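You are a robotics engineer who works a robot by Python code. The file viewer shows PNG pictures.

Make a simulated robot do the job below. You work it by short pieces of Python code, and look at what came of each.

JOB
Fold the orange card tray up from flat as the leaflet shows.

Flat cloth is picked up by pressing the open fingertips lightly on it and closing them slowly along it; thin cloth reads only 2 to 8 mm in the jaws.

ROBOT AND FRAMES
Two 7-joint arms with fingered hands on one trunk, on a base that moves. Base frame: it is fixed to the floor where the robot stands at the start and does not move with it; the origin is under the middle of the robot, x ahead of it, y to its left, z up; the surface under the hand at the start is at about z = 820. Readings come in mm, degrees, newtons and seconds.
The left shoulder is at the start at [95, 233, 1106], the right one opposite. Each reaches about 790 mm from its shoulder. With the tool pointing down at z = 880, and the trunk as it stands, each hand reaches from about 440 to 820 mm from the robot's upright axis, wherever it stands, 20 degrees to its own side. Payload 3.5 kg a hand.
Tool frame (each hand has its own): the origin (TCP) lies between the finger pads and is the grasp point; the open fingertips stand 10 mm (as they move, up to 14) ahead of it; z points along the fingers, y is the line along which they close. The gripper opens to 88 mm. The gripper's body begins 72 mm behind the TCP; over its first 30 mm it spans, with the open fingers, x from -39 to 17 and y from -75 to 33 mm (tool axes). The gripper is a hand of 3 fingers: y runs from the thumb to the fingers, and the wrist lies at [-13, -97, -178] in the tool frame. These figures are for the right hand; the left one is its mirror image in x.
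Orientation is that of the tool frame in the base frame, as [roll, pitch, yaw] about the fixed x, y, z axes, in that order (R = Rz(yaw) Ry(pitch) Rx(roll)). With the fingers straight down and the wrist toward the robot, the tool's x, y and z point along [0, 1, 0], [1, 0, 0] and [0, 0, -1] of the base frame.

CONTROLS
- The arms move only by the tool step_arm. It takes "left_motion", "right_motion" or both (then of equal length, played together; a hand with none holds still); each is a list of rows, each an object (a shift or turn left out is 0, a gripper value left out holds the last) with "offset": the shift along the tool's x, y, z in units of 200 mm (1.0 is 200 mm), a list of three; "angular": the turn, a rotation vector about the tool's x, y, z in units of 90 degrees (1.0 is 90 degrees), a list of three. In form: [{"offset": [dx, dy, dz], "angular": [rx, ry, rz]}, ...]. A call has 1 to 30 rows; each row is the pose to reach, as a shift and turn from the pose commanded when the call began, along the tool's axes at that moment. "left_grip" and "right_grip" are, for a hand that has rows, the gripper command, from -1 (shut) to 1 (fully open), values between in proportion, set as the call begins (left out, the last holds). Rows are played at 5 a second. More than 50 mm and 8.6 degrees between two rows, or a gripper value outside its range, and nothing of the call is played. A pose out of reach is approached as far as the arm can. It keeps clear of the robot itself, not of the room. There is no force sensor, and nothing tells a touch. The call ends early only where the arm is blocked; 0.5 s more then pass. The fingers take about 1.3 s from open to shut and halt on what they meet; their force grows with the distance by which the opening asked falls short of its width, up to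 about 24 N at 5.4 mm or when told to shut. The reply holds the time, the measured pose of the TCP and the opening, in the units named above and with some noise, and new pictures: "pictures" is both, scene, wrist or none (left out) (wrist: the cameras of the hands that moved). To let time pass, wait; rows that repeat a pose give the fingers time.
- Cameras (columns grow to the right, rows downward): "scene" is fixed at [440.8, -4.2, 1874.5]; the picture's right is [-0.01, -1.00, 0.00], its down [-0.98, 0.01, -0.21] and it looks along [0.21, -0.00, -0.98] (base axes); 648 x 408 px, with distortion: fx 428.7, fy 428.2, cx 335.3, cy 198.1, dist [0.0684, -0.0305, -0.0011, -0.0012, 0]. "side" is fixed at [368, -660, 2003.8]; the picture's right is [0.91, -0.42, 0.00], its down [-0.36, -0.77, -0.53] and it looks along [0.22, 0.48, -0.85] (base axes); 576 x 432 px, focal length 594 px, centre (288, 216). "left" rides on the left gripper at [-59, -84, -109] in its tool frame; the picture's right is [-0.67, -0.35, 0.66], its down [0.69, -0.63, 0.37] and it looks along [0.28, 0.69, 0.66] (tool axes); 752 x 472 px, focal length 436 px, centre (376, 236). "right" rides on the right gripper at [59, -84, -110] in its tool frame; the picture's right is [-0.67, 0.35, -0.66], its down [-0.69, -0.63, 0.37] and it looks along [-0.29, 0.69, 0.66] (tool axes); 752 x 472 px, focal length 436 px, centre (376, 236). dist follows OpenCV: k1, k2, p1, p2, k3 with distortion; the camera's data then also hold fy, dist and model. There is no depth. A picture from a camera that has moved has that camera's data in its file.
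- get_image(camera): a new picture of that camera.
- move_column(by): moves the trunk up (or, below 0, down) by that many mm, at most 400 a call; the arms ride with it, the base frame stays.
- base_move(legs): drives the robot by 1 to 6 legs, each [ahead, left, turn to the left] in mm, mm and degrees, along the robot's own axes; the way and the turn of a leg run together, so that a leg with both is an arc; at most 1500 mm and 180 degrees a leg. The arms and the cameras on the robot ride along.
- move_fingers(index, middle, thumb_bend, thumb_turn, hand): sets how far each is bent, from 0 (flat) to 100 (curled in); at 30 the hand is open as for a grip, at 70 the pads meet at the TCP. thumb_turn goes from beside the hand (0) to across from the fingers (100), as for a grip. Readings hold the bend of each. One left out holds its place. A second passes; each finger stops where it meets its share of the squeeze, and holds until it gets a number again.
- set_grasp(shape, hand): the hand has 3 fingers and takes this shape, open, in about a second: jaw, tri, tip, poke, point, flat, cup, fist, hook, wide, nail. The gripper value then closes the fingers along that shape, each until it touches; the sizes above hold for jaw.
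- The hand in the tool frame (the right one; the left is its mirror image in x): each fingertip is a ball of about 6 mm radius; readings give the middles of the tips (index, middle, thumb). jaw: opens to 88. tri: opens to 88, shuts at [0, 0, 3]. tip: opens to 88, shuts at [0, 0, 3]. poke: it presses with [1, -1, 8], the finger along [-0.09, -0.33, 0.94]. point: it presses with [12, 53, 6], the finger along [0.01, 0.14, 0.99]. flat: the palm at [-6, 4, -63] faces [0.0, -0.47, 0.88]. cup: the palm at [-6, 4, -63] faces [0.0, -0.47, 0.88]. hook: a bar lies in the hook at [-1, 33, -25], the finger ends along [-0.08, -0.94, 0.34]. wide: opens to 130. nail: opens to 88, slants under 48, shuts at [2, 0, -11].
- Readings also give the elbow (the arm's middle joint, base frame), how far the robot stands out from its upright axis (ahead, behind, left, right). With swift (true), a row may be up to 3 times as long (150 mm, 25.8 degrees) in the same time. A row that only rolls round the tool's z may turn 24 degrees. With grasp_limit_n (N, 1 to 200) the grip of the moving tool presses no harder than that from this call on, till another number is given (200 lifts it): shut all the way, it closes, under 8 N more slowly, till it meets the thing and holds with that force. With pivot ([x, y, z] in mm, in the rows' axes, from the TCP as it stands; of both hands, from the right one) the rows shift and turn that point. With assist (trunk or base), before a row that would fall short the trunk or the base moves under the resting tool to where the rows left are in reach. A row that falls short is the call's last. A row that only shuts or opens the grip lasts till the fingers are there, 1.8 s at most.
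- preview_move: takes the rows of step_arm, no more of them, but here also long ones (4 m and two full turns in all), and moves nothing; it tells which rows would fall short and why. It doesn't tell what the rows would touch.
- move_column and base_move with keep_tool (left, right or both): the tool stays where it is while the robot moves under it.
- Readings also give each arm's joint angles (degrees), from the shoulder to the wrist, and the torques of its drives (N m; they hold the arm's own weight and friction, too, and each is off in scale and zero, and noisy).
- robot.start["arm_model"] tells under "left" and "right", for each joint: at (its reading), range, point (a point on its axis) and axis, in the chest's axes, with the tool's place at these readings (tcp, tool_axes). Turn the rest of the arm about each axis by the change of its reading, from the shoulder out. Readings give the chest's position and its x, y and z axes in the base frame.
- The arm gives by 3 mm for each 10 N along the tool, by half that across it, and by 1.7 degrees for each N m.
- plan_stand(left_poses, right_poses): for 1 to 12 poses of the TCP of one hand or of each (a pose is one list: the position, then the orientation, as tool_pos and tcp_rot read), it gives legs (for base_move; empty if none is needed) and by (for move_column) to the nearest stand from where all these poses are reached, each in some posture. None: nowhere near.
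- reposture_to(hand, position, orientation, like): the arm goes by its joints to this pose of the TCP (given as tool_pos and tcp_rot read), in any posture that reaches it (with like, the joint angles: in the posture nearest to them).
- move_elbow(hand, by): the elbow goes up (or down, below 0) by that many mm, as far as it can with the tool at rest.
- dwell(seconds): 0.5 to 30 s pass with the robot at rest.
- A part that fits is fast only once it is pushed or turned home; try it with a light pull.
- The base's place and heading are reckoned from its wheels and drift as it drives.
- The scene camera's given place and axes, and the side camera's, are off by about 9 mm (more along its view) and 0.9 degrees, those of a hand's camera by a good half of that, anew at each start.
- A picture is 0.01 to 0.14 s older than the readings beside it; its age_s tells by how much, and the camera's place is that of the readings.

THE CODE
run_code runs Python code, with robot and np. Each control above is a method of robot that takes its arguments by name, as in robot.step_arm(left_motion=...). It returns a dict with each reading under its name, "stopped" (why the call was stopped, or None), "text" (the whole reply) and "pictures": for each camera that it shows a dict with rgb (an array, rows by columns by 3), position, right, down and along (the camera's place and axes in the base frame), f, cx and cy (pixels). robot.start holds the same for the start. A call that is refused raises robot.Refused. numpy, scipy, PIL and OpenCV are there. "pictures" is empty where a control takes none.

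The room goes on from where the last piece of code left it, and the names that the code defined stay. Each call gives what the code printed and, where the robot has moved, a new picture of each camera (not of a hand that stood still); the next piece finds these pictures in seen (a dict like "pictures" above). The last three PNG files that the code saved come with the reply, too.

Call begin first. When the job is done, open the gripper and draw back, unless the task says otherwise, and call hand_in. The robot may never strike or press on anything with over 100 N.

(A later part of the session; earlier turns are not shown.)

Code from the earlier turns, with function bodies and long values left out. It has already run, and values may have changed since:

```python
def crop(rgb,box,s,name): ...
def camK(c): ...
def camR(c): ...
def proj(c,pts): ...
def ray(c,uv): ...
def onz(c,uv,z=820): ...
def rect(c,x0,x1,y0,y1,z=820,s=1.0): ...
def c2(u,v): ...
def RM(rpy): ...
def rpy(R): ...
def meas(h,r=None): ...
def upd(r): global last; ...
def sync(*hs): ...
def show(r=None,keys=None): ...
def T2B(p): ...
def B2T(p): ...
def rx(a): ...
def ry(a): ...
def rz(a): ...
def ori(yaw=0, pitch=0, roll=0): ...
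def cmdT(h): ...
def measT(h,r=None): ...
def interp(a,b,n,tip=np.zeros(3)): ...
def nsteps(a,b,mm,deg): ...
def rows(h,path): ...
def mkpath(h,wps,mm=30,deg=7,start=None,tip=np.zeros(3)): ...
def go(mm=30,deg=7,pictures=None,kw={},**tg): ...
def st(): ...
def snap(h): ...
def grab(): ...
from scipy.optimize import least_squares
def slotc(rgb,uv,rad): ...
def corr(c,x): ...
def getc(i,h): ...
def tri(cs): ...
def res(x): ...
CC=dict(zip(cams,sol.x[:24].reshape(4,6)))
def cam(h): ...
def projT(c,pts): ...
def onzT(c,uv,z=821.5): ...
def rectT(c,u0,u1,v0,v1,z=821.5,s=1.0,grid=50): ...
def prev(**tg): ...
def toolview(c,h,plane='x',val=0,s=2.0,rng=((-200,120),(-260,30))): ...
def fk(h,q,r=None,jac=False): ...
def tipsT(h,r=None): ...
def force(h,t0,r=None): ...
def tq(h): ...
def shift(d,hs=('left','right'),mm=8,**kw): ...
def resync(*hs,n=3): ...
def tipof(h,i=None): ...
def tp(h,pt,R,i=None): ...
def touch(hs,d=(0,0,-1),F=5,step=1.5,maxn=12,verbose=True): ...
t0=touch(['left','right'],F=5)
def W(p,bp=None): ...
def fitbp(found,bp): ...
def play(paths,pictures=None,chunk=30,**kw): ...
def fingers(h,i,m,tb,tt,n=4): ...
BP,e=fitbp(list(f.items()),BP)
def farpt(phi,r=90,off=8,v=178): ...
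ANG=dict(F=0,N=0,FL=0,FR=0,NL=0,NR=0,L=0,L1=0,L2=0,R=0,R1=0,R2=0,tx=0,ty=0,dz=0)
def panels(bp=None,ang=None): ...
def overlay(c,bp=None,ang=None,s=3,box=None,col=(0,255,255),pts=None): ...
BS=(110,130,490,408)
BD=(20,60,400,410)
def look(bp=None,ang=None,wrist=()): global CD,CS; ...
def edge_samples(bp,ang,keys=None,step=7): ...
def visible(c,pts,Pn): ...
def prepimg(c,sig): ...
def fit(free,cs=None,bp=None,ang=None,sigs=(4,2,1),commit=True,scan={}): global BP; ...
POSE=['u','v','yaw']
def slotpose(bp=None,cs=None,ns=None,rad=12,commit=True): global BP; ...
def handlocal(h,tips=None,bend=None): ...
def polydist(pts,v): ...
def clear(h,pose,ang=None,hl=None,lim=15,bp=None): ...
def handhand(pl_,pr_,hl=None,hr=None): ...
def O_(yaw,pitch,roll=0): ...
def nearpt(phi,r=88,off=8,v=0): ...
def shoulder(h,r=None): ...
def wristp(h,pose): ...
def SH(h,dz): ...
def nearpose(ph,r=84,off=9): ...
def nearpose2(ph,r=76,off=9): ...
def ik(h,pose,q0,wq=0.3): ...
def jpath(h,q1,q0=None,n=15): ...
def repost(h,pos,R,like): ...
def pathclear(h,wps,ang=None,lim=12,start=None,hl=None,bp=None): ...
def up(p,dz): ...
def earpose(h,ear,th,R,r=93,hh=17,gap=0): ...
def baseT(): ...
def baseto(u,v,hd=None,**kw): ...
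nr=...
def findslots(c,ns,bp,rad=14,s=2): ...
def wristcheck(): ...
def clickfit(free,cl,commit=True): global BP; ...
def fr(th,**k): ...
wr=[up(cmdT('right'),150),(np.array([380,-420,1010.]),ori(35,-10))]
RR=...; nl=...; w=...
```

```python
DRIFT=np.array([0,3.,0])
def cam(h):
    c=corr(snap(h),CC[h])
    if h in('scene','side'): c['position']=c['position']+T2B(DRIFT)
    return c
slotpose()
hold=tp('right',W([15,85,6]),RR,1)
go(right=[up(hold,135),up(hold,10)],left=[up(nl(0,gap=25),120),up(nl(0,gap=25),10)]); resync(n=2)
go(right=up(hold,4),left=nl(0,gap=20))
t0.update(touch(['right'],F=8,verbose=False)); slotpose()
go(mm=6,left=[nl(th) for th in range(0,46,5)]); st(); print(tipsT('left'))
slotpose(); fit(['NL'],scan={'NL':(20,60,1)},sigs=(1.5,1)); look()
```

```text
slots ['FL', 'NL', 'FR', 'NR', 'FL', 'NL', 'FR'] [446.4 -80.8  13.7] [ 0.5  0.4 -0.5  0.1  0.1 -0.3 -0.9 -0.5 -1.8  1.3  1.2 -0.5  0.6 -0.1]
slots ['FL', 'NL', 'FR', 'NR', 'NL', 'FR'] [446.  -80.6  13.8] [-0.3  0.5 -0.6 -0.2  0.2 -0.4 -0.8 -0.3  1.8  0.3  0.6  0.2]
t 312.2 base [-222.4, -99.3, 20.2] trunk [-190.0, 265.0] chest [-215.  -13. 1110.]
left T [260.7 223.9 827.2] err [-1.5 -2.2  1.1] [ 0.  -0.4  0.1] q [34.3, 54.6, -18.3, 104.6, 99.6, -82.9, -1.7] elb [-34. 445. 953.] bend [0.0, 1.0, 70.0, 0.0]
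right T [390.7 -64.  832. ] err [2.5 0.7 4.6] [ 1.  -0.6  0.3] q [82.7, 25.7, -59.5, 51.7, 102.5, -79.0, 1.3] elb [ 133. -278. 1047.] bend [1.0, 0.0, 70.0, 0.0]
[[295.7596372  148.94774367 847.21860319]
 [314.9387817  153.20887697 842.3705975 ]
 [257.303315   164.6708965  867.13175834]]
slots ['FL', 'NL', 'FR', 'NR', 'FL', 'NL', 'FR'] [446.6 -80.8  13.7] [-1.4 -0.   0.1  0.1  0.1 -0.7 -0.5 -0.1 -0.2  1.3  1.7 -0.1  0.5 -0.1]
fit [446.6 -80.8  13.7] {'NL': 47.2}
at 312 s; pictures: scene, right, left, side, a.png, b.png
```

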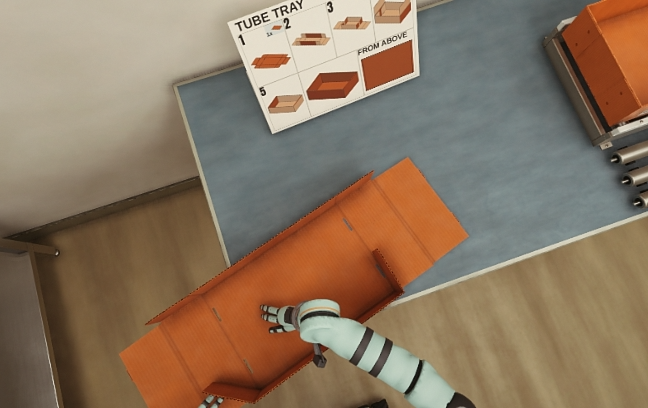

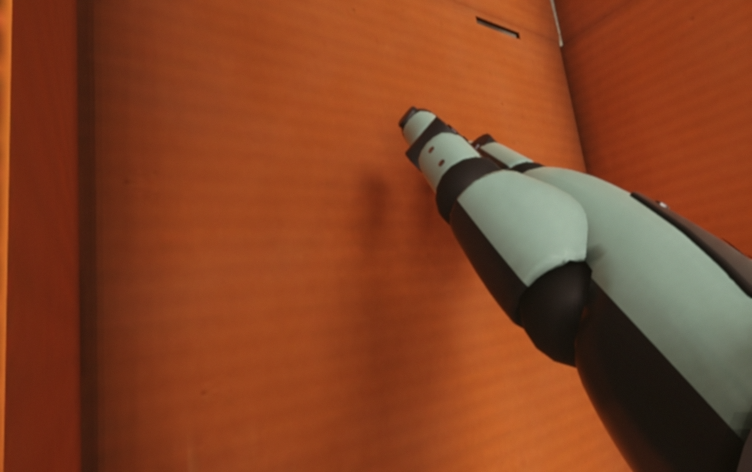

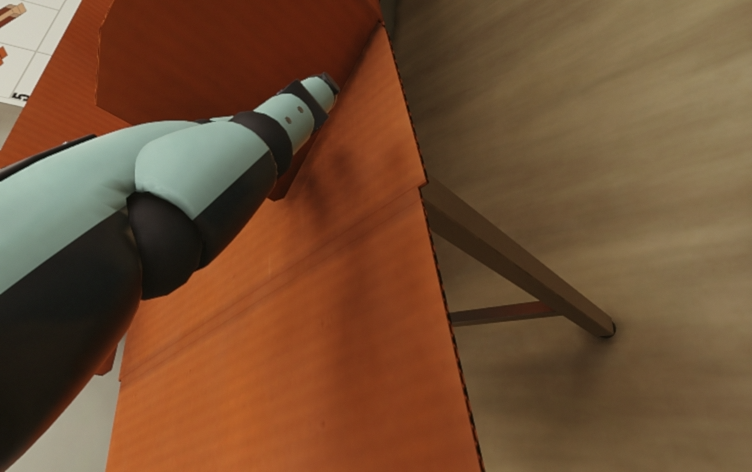

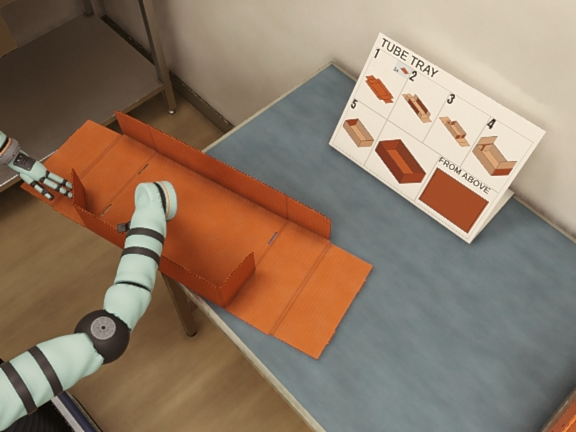

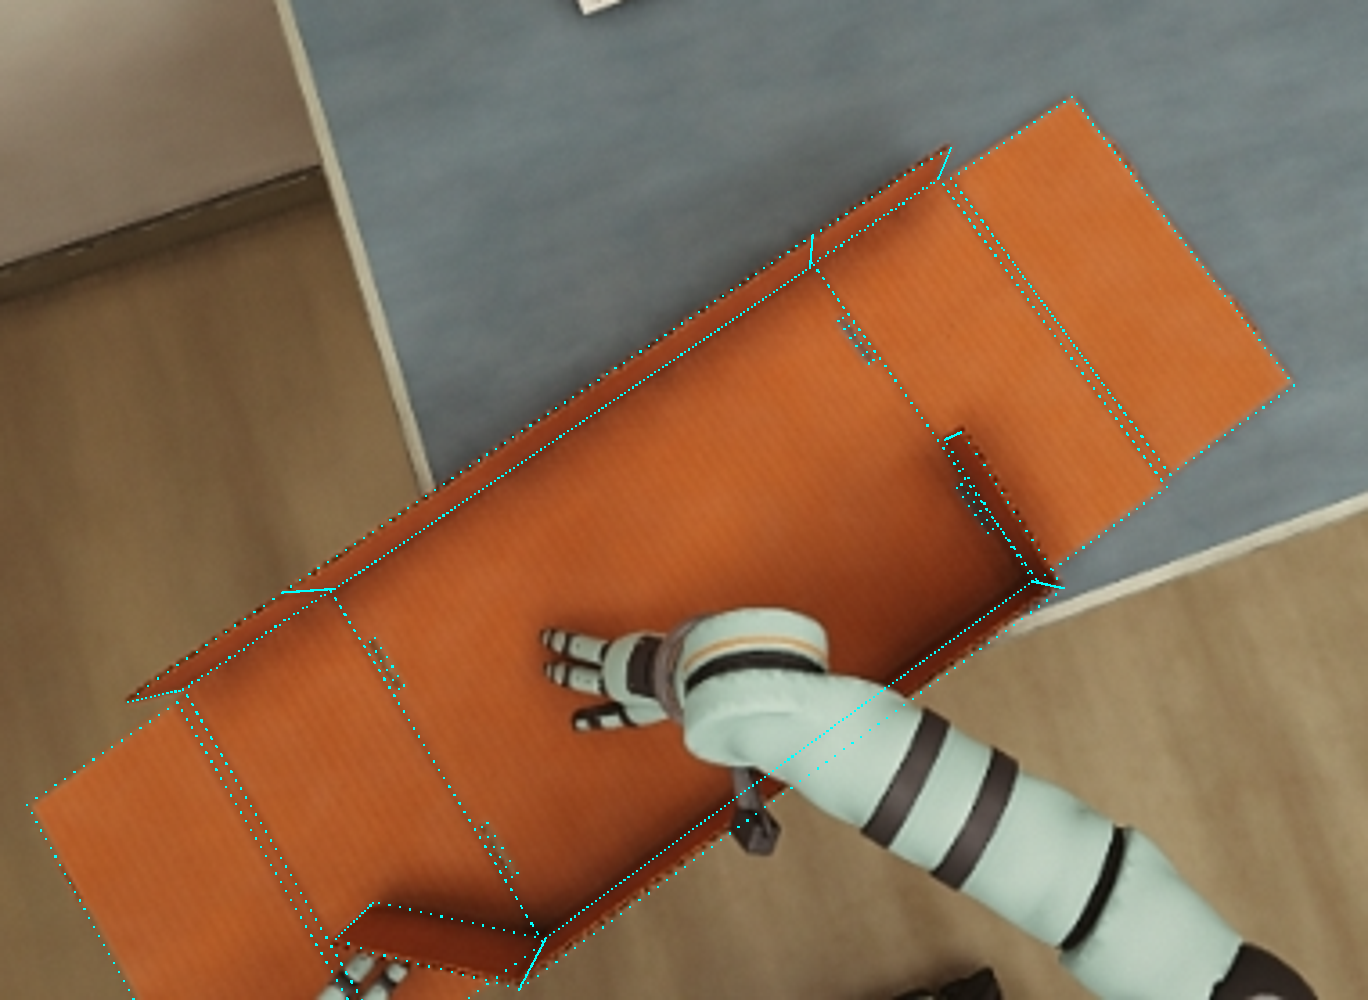

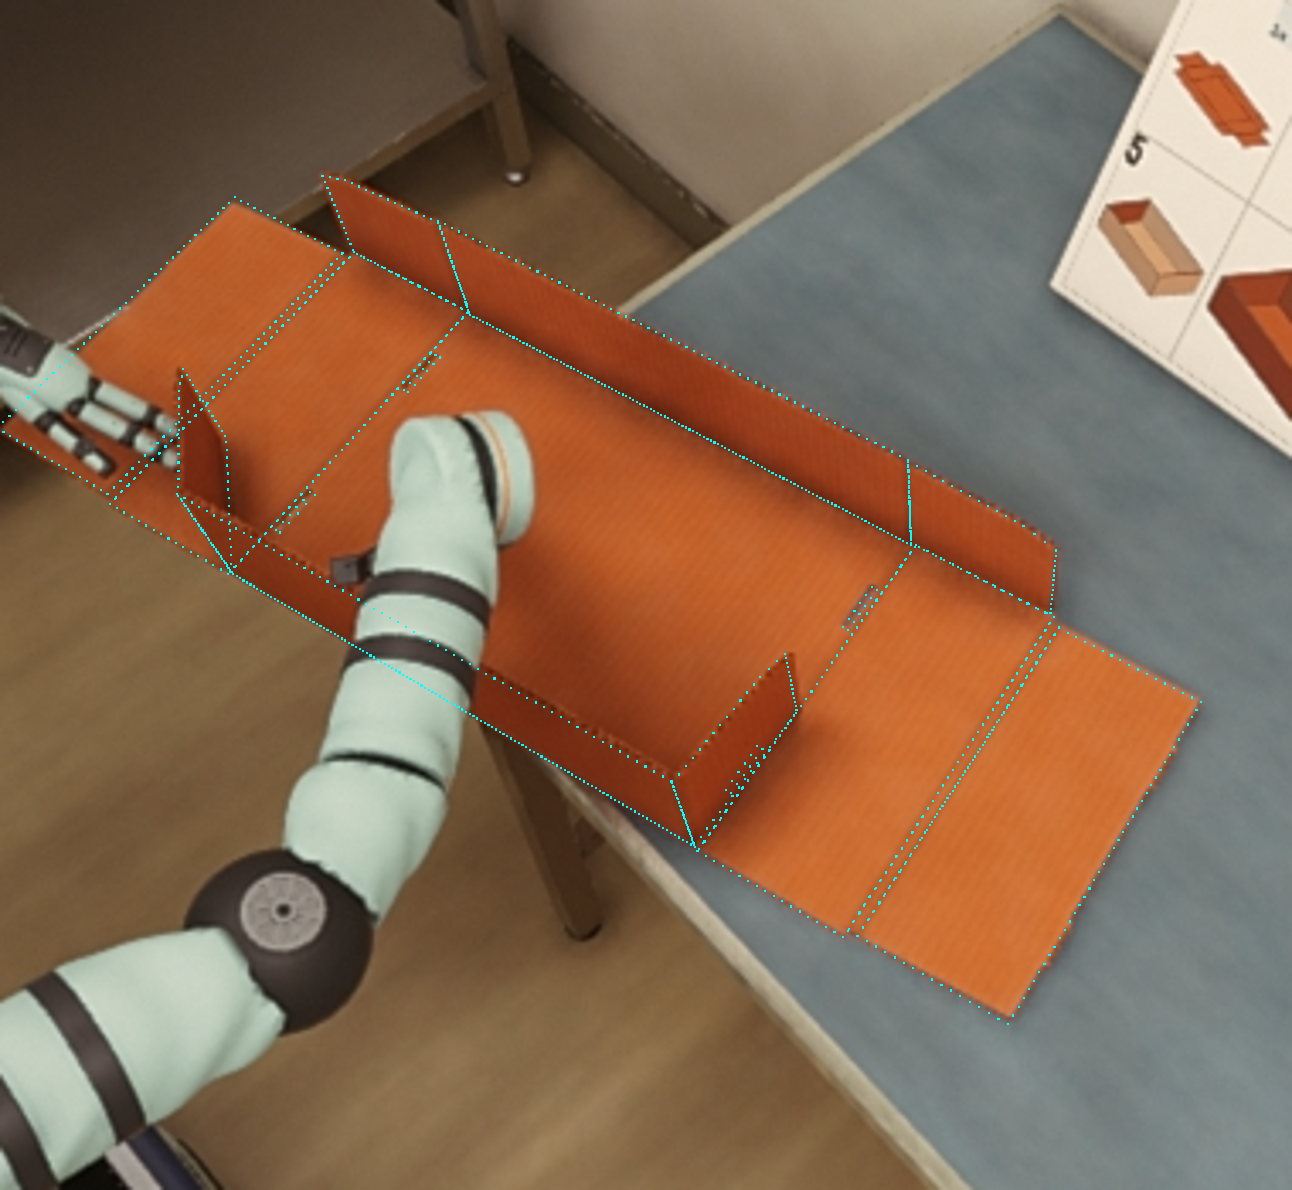

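```python
go(mm=7,left=[nl(th) for th in list(range(50,126,5))+[129]]); st()
slotpose(); fit(['NL'],scan={'NL':(110,140,1)},sigs=(1.5,1)); overlay(cam('scene'),s=3.6,box=BS).save('c.png')
go(mm=9,left=[nl(th) for th in range(120,64,-5)]); upd(robot.dwell(seconds=1))
slotpose(); fit(['NL'],scan={'NL':(75,105,1)},sigs=(1.5,1)); look()
```

```text
t 319.7 base [-222.4, -99.3, 20.2] trunk [-190.0, 265.0] chest [-216.  -14. 1111.]
left T [344.4 126.9 826.8] err [-2.1 -2.   3.1] [-0.3  0.3  0.2] q [60.0, 35.4, -29.1, 69.3, 111.4, -96.3, -27.5] elb [ 80. 337. 970.] bend [0.0, 0.0, 70.0, 0.0]
right T [390.9 -64.2 832. ] err [2.7 0.5 4.6] [ 1.2 -0.6  0.3] q [82.7, 25.8, -59.5, 52.0, 102.4, -78.9, 1.5] elb [ 137. -279. 1044.] bend [1.0, 0.0, 70.0, 0.0]
slots ['FL', 'FR', 'NR', 'FR'] [446.  -80.8  13.9] [-0.1  0.1  0.4 -0.3 -0.7 -0.   0.3  0.2]
fit [446.  -80.8  13.9] {'NL': 126.5}
slots ['FL', 'NL', 'FR', 'NR', 'NL', 'FR'] [446.2 -80.7  13.8] [ 0.1  0.8 -0.2 -0.1  0.3 -0.2 -0.9  0.2  0.5 -1.   0.1  0.3]
fit [446.2 -80.7  13.8] {'NL': 84.9}
at 324 s; pictures: scene, left, side, c.png, a.png, b.png
```

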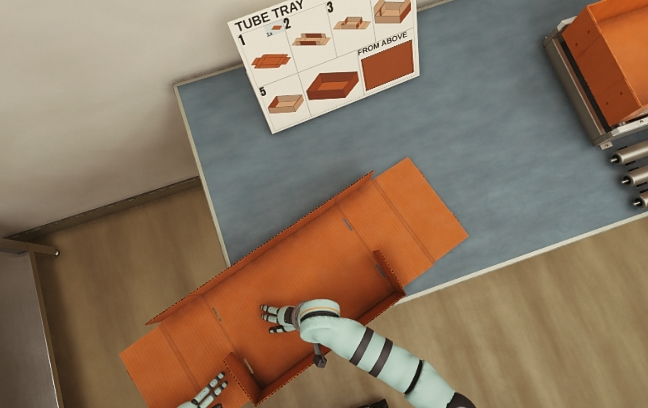

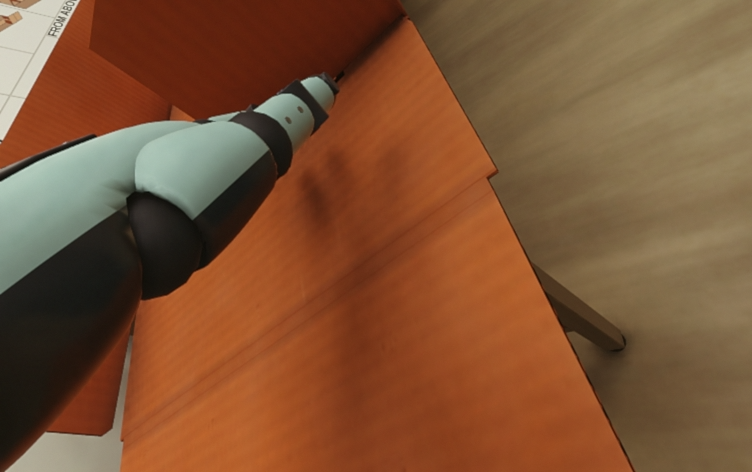

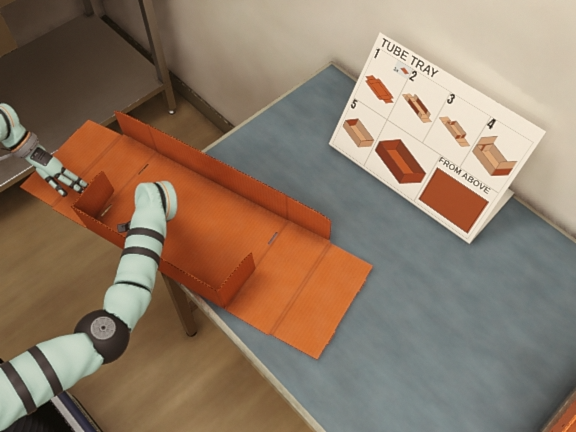

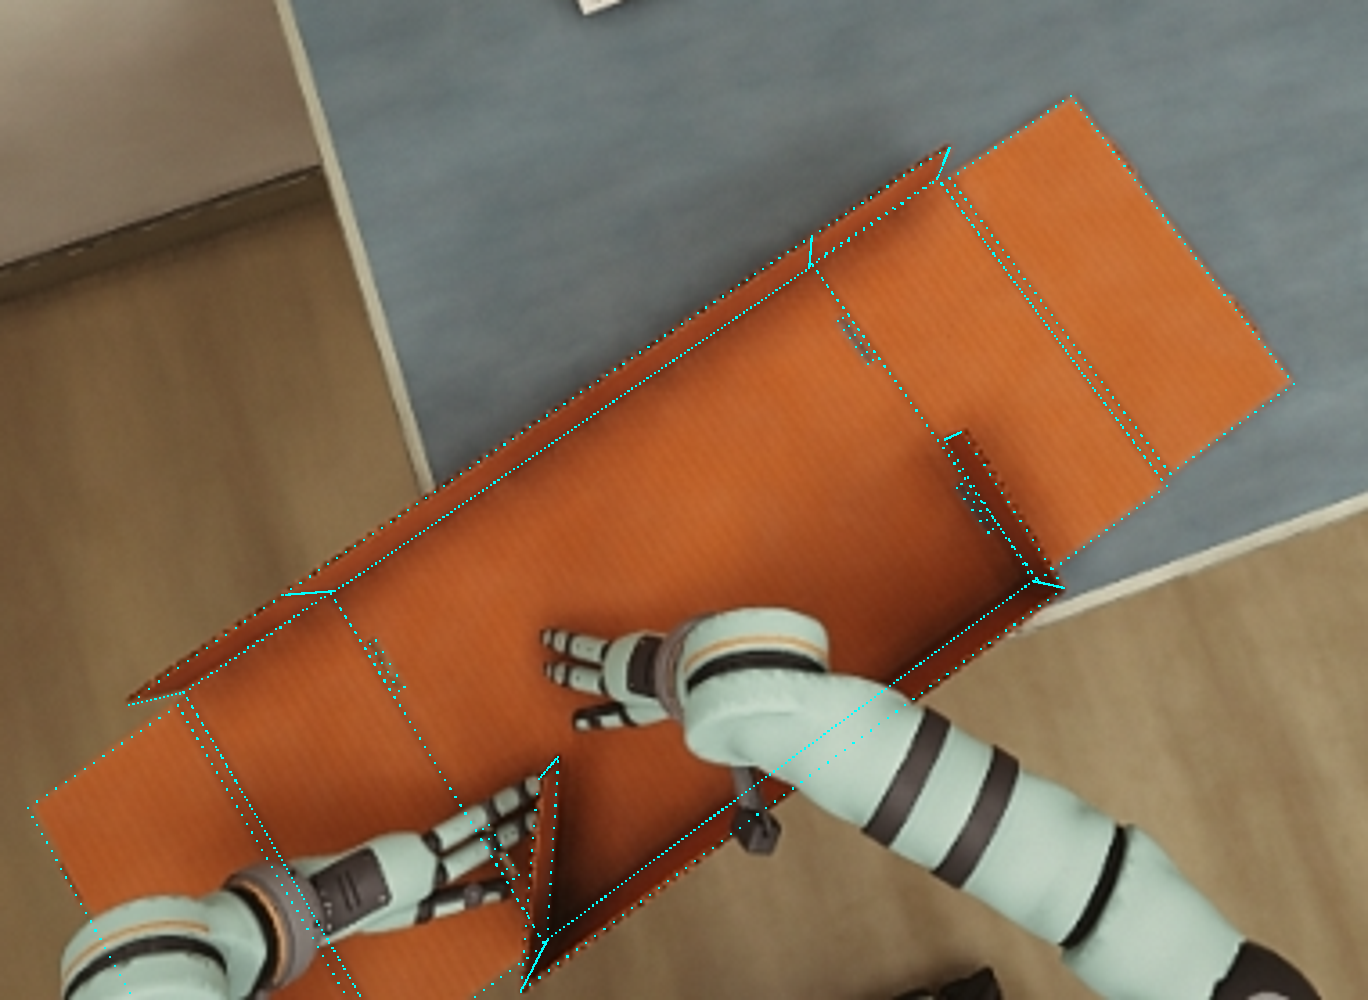

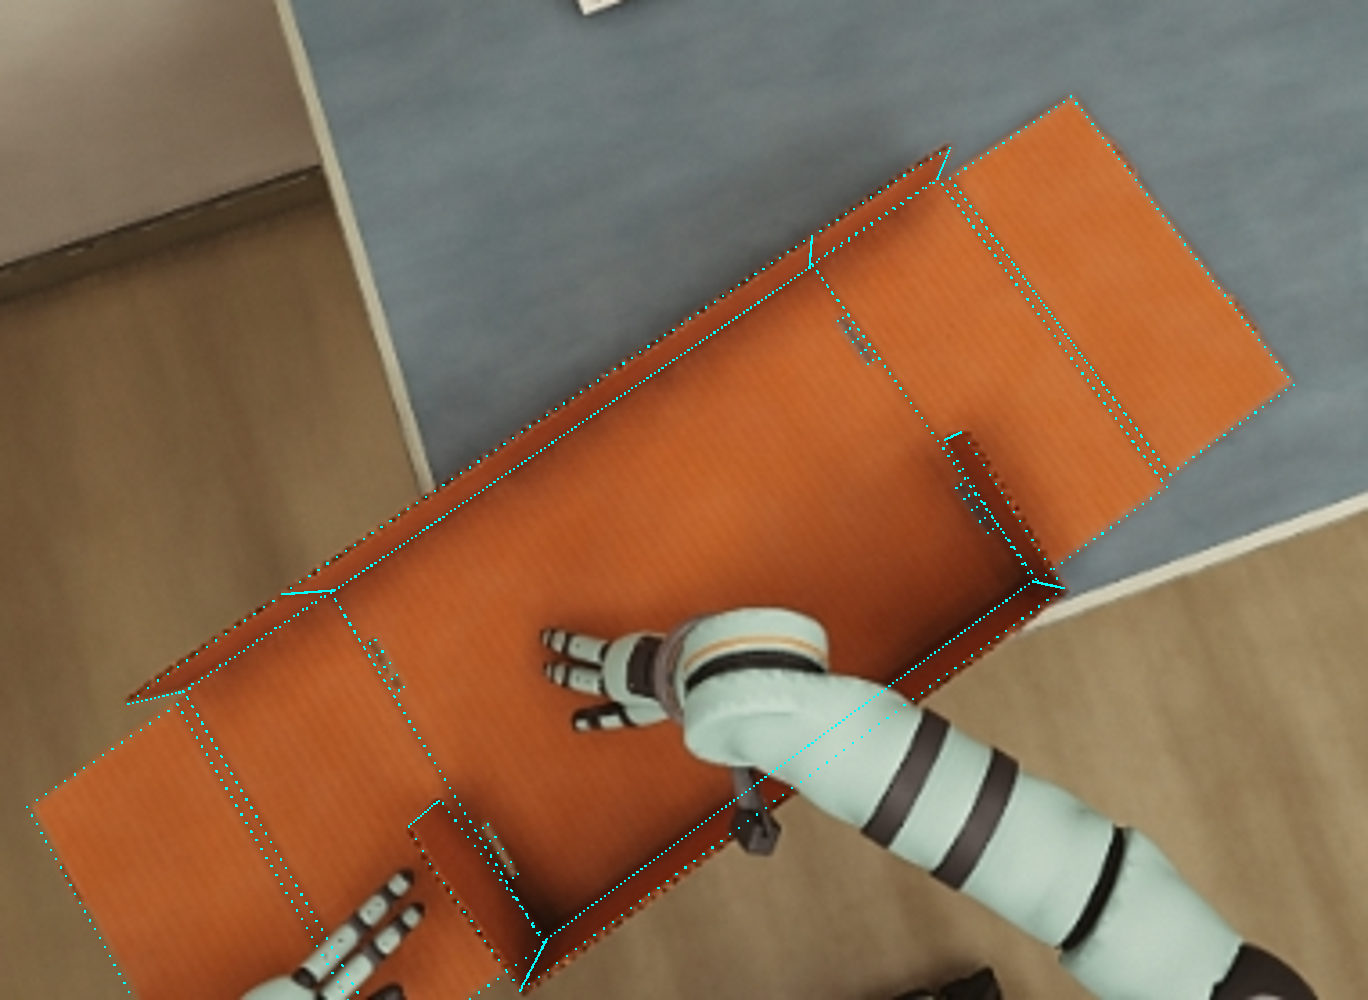

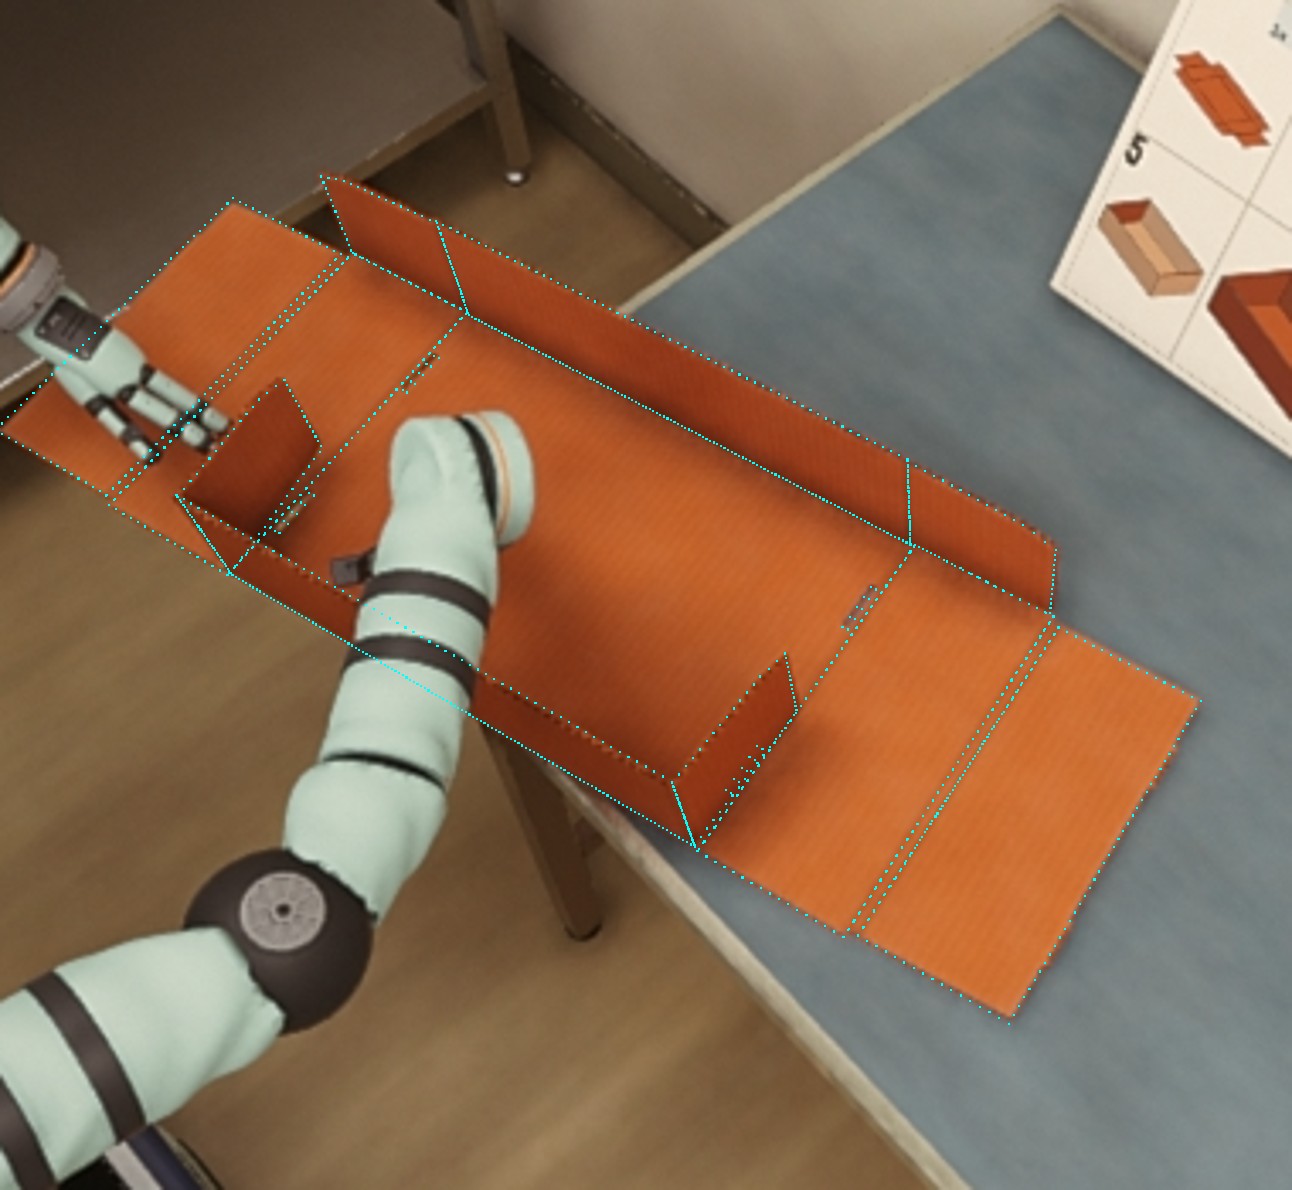

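```python
go(mm=9,left=[nl(th) for th in list(range(75,131,5))+[135]])
go(mm=9,left=[nl(th) for th in range(125,64,-5)]); upd(robot.dwell(seconds=1))
slotpose(); fit(['NL'],scan={'NL':(80,105,1)},sigs=(1.5,1))
def fl(th,**k): return earpose('left','FL',th,O_(np.interp(th,[0,30,135],[-108,-105,-55]),0),r=np.interp(th,[0,40],[86,92]),gap=np.interp(th,[0,40,70],[14,6,0])+k.get('gap',0))
for th in(0,20,40,60,90,115,133):
    p=fl(th); print(th,clear('left',p,dict(FL=th)),handhand(p,measT('right')),wristp('left',p).round(0))
print(wristp('right',cmdT('right')),shoulder('left')-np.r_[baseT()[:2],0])
look()
```

```text
slots ['FL', 'NL', 'FR', 'NR', 'FL', 'NL', 'FR'] [446.3 -81.1  13.8] [ 0.2  0.4  0.1  0.9  0.4 -0.6 -0.7 -0.3 -4.1  0.9  0.2 -1.7  0.3 -0.1]
fit [446.3 -81.1  13.8] {'NL': 92.0}
0 {'fing:FL': 2, 'prox:FL': 12} (218, 'fing', 'fing') [ 547.  406. 1003.]
20 {'fing:FL': 2, 'fing:L': 11} (203, 'fing', 'fing') [ 505.  402. 1003.]
40 {'fing:FL': 2, 'fing:L': 11} (180, 'fing', 'fing') [ 455.  384. 1003.]
60 {'fing:FL': 1, 'fing:L': 11} (147, 'fing', 'fing') [ 405.  350. 1003.]
90 {'fing:floor': 12, 'fing:FL': 3, 'fing:L': 11} (94, 'fing', 'fing') [ 355.  286. 1003.]
115 {'fing:floor': 11, 'fing:FL': 3, 'thumb:NL': -1} (53, 'fing', 'fing') [ 337.  228. 1003.]
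133 {'fing:floor': 11, 'fing:FL': 3, 'thumb:NL': 1, 'palm:NL': 12, 'thenar:NL': -6, 'fing:table': 14} (35, 'fing', 'fing') [ 336.  189. 1003.]
[ 374.57295329 -112.11051835 1024.48847958] [  66.91627684  235.56798041 1123.81711   ]
at 332 s; pictures: scene, side, a.png, b.png
```

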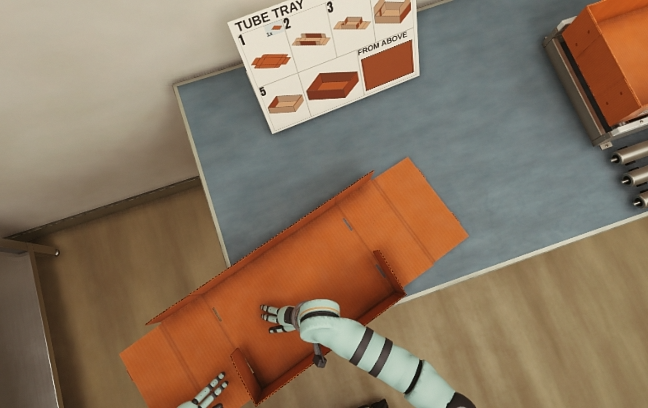

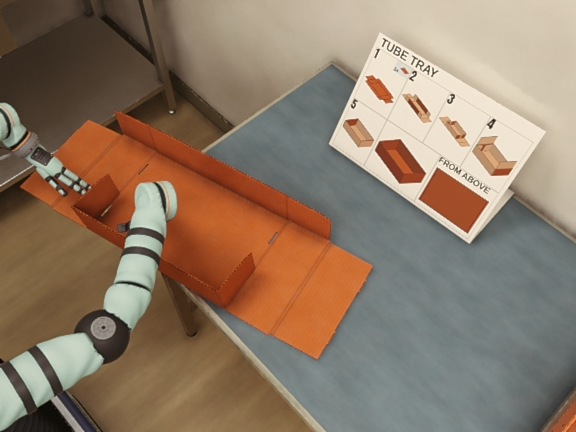

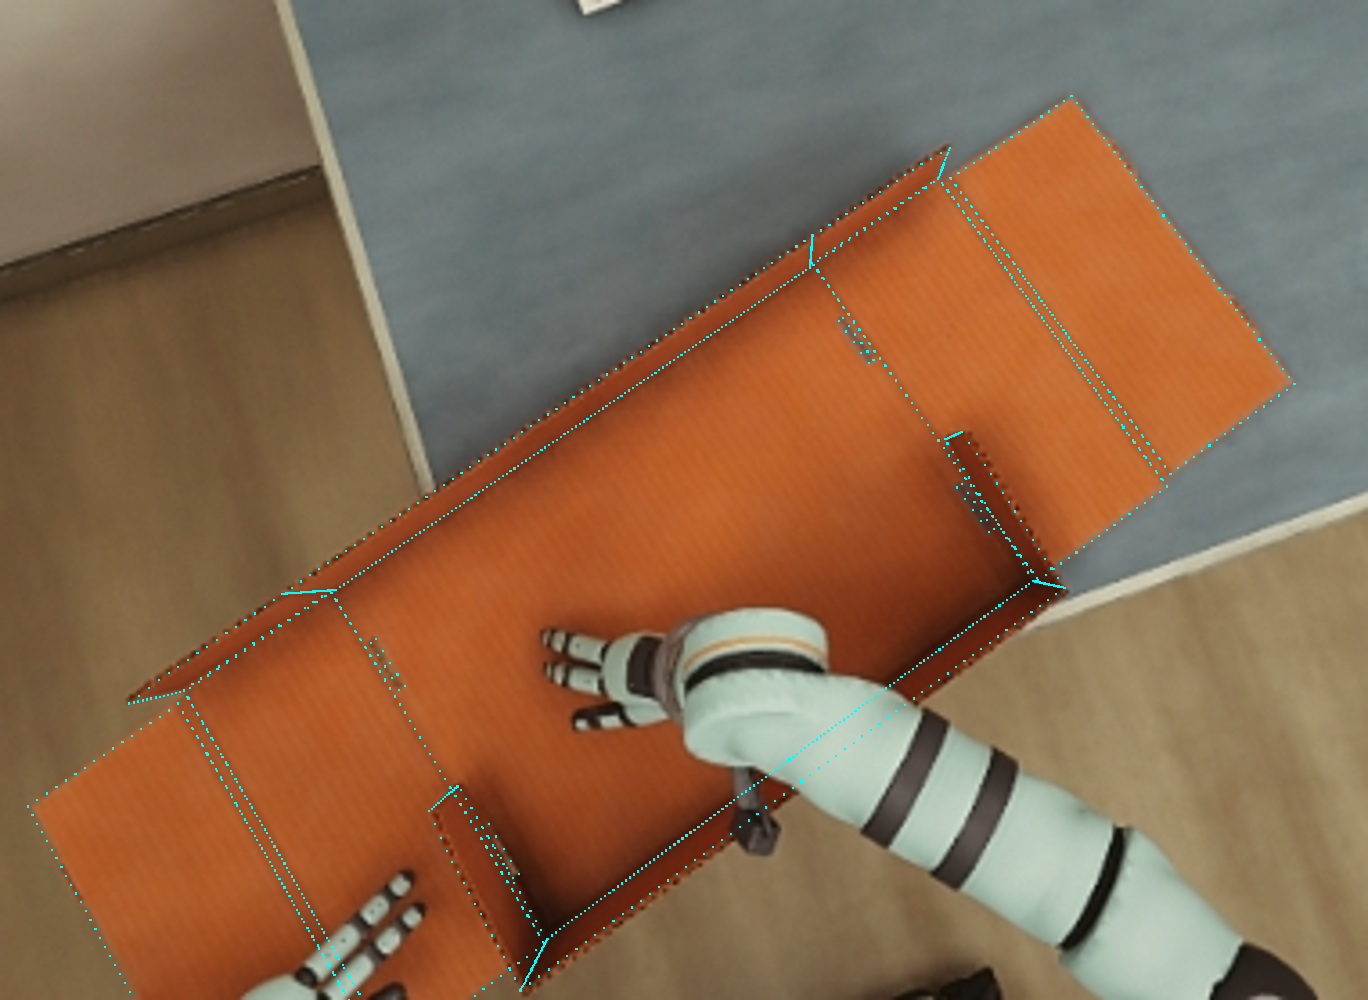

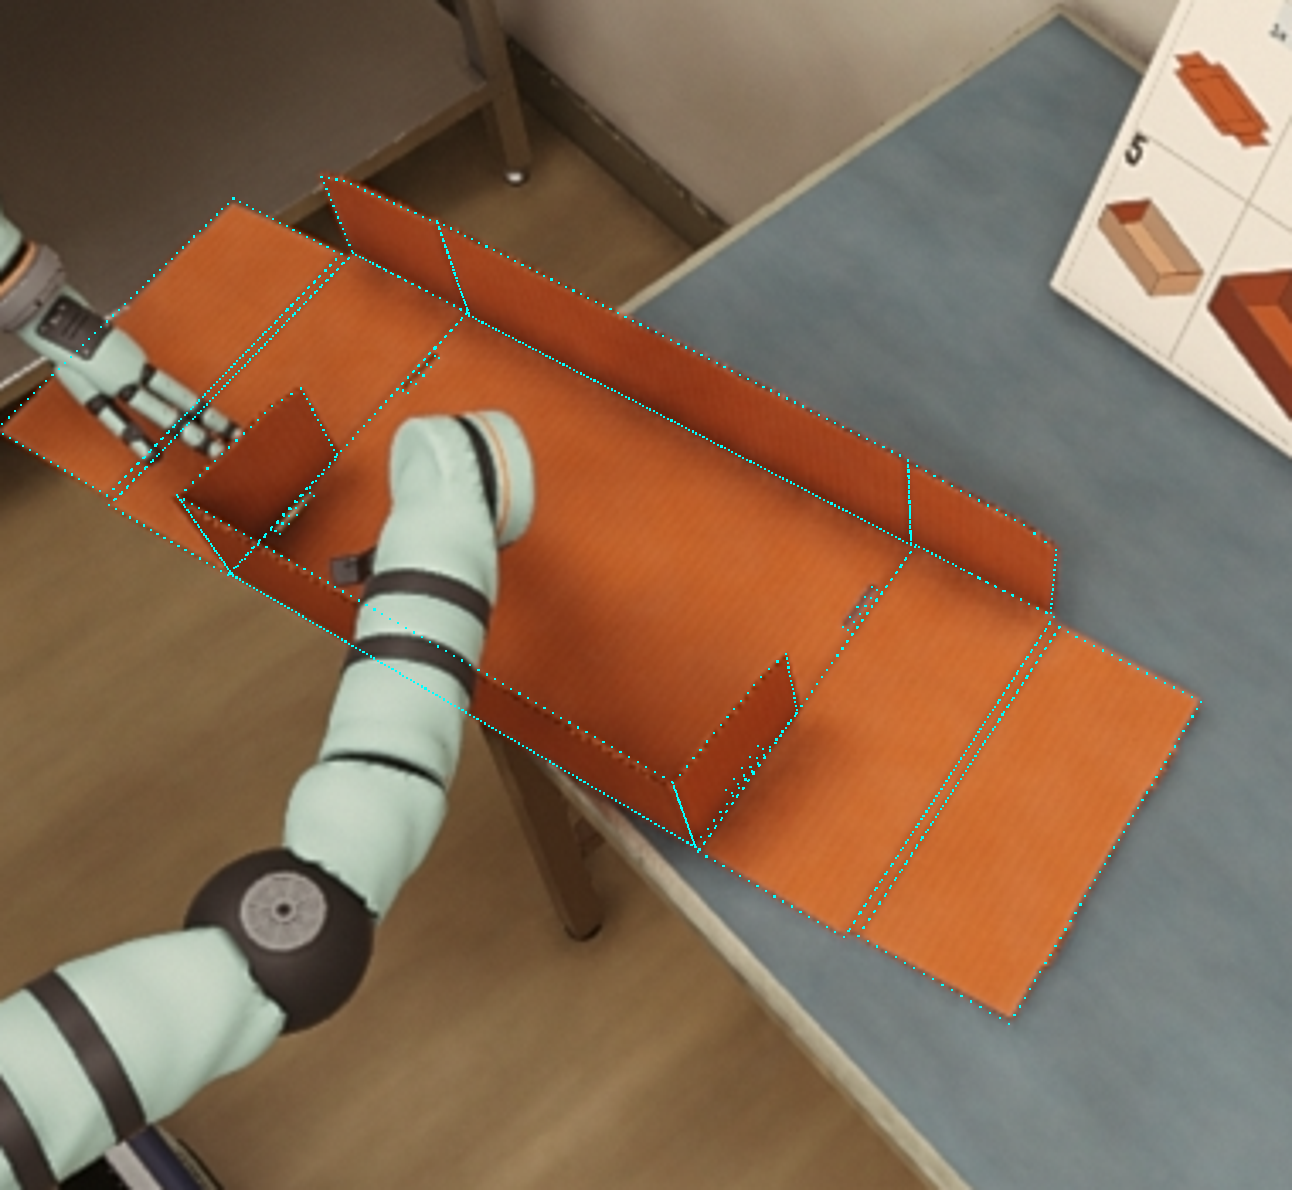

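```python
def fl(th,**k): return earpose('left','FL',th,O_(np.interp(th,[0,30,135],[-108,-105,-82]),0),r=np.interp(th,[0,40],[86,92]),gap=np.interp(th,[0,40,70],[14,6,0])+k.get('gap',0))
for th in(0,20,40,60,90,115,133):
    p=fl(th); print(th,clear('left',p,dict(FL=th)),handhand(p,measT('right')),wristp('left',p).round(0))
w=[tp('left',W([-40,250,60]),cmdT('left')[1],1),tp('left',W([0,230,150]),O_(-80,0),1)]
print(pathclear('left',w),wristp('left',w[-1]))
if prev(left=w):
    go(left=w); e0=measT('right')[0]-cmdT('right')[0]
    baseto(-75,80,keep_tool='both'); resync('left',n=2); st(); slotpose(); wristcheck()
    w=[up(fl(0,gap=12),125),fl(0,gap=12)]
    print(pathclear('left',w)); prev(left=w+[fl(th) for th in(0,45,90,133)])
```

```text
0 {'fing:FL': 2, 'prox:FL': 12} (218, 'fing', 'fing') [ 547.  406. 1003.]
20 {'fing:FL': 2, 'fing:L': 11} (203, 'fing', 'fing') [ 505.  402. 1003.]
40 {'fing:FL': 3, 'fing:L': 11} (180, 'fing', 'fing') [ 463.  384. 1003.]
60 {'fing:FL': 4, 'fing:L': 11} (147, 'fing', 'fing') [ 429.  353. 1003.]
90 {'fing:floor': 12, 'fing:FL': 3, 'fing:L': 11} (97, 'fing', 'fing') [ 402.  301. 1003.]
115 {'fing:floor': 11, 'fing:FL': 3} (60, 'fing', 'fing') [ 399.  260. 1003.]
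133 {'fing:floor': 11, 'fing:FL': 3, 'fing:table': 14} (42, 'fing', 'fing') [ 407.  235. 1003.]
{} [ 321.86471164  311.76033594 1136.2       ]
['every row is in reach']
base None [-79.9  81.5  -0.2]
t 338.9 base [-103.5, 48.3, 20.3] trunk [-191.0, 264.0] chest [ -53.   84. 1112.]
left T [339.5 218.9 959.6] err [-0.1 -0.1  0. ] [-0.  0.  0.] q [53.5, 61.7, -26.1, 127.8, 111.0, -90.9, 28.6] elb [ 180.  550. 1029.] bend [0.0, 1.0, 70.0, 0.0]
right T [385.9 -62.2 834. ] err [-2.3  2.5  6.6] [ 1.5 -1.  -0.1] q [66.7, 60.8, -61.6, 112.4, 94.8, -74.5, 27.1] elb [ 217. -360. 1055.] bend [1.0, 1.0, 70.0, 0.0]
slots ['FL', 'NL', 'FR', 'NR', 'FL', 'NL', 'FR'] [444.2 -81.1  14. ] [ 1.4  0.9 -0.6  0.4  0.  -0.5 -0.5 -0.6 -3.2  0.8  0.4 -1.4  0.4  0.1]
left {'NL': array([-1.8, -2.2]), 'NR': array([12.9, -1.2])}
right {'FL': array([-6.7, -5. ])}
{}
['every row is in reach']
at 339 s; pictures: scene, right, left, side
```

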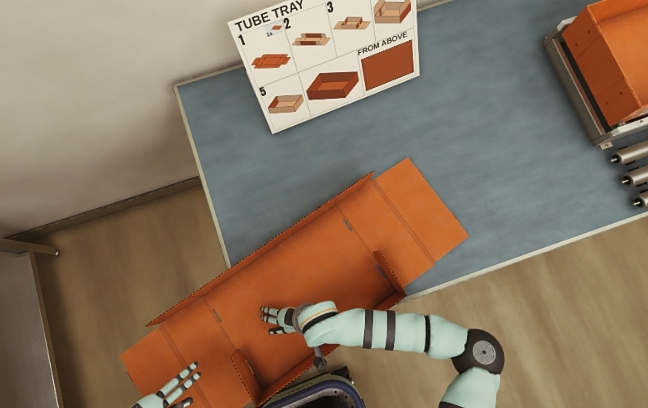

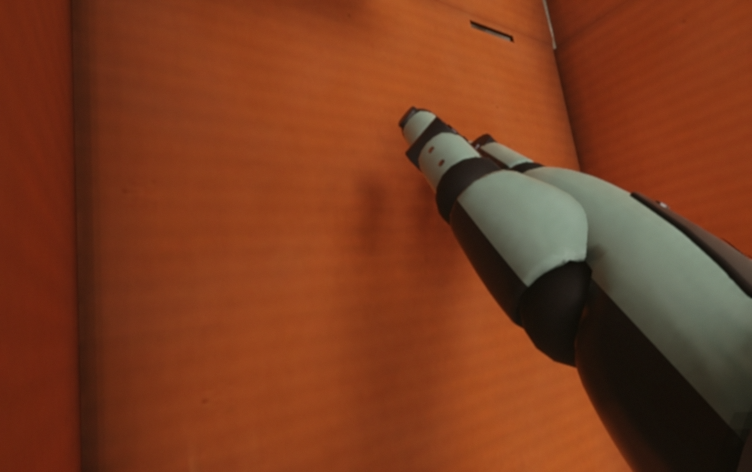

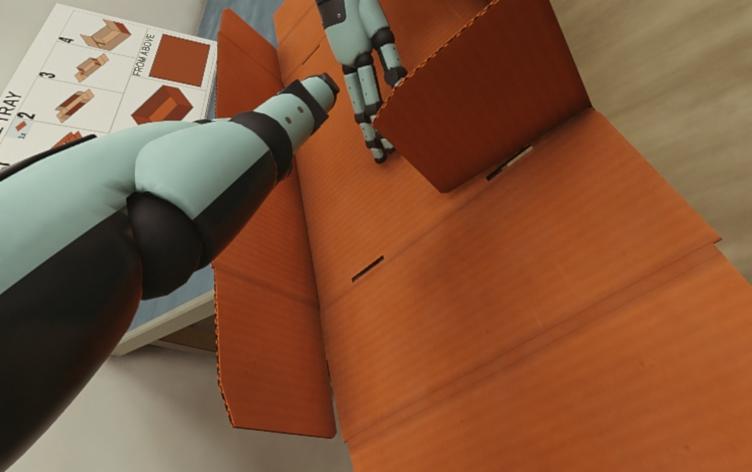

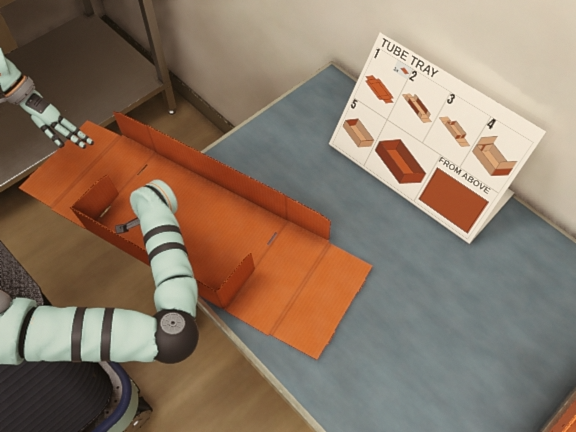

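```python
DRIFT=np.array([-2,0.5,0]); slotpose()
w=[up(fl(0,gap=12),125),up(fl(0,gap=12),20)]
go(left=w); resync('left',n=2); go(left=fl(0,gap=10))
overlay(cam('left'),s=1.8,pts=tipsT('left')).save('c.png')
go(mm=6,left=[fl(th) for th in range(0,46,5)]); st(); print(tipsT('left'))
slotpose(); fit(['FL'],scan={'FL':(20,60,1)},sigs=(1.5,1)); look()
```

```text
slots ['FL', 'NL', 'FR', 'NR', 'NL', 'FR'] [441.9 -83.5  14.1] [ 1.   0.9 -1.5  0.5  0.4 -0.3 -0.7 -0.3  0.1 -1.6  0.2  0.2]
t 348.7 base [-103.5, 48.3, 20.3] trunk [-191.0, 264.0] chest [ -53.   83. 1111.]
left T [437.2 274.6 826.2] err [-0.4 -2.8  1. ] [-0.1  0.1 -0.1] q [48.2, 47.2, -27.0, 88.7, 117.6, -97.0, -25.4] elb [193. 500. 962.] bend [1.0, 1.0, 70.0, 0.0]
right T [386.1 -59.7 833. ] err [-2.   4.9  5.6] [ 1.2 -0.9  0.1] q [66.8, 60.8, -61.6, 112.5, 95.0, -74.7, 27.1] elb [ 216. -357. 1054.] bend [1.0, 0.0, 70.0, 0.0]
[[429.08691642 194.50726083 847.75893401]
 [449.96593637 187.62567859 839.73644363]
 [405.38801937 224.71293118 866.34386761]]
slots ['FL', 'NL', 'FR', 'NR', 'FL', 'NL', 'FR'] [443.1 -84.2  14.9] [ 2.3  0.9 -0.1  0.3  0.  -0.7 -1.  -0.4 -3.9  0.9 -0.1 -1.8  0.9  0.1]
fit [443.1 -84.2  14.9] {'FL': 45.6}
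at 349 s; pictures: scene, left, side, c.png, a.png, b.png
```

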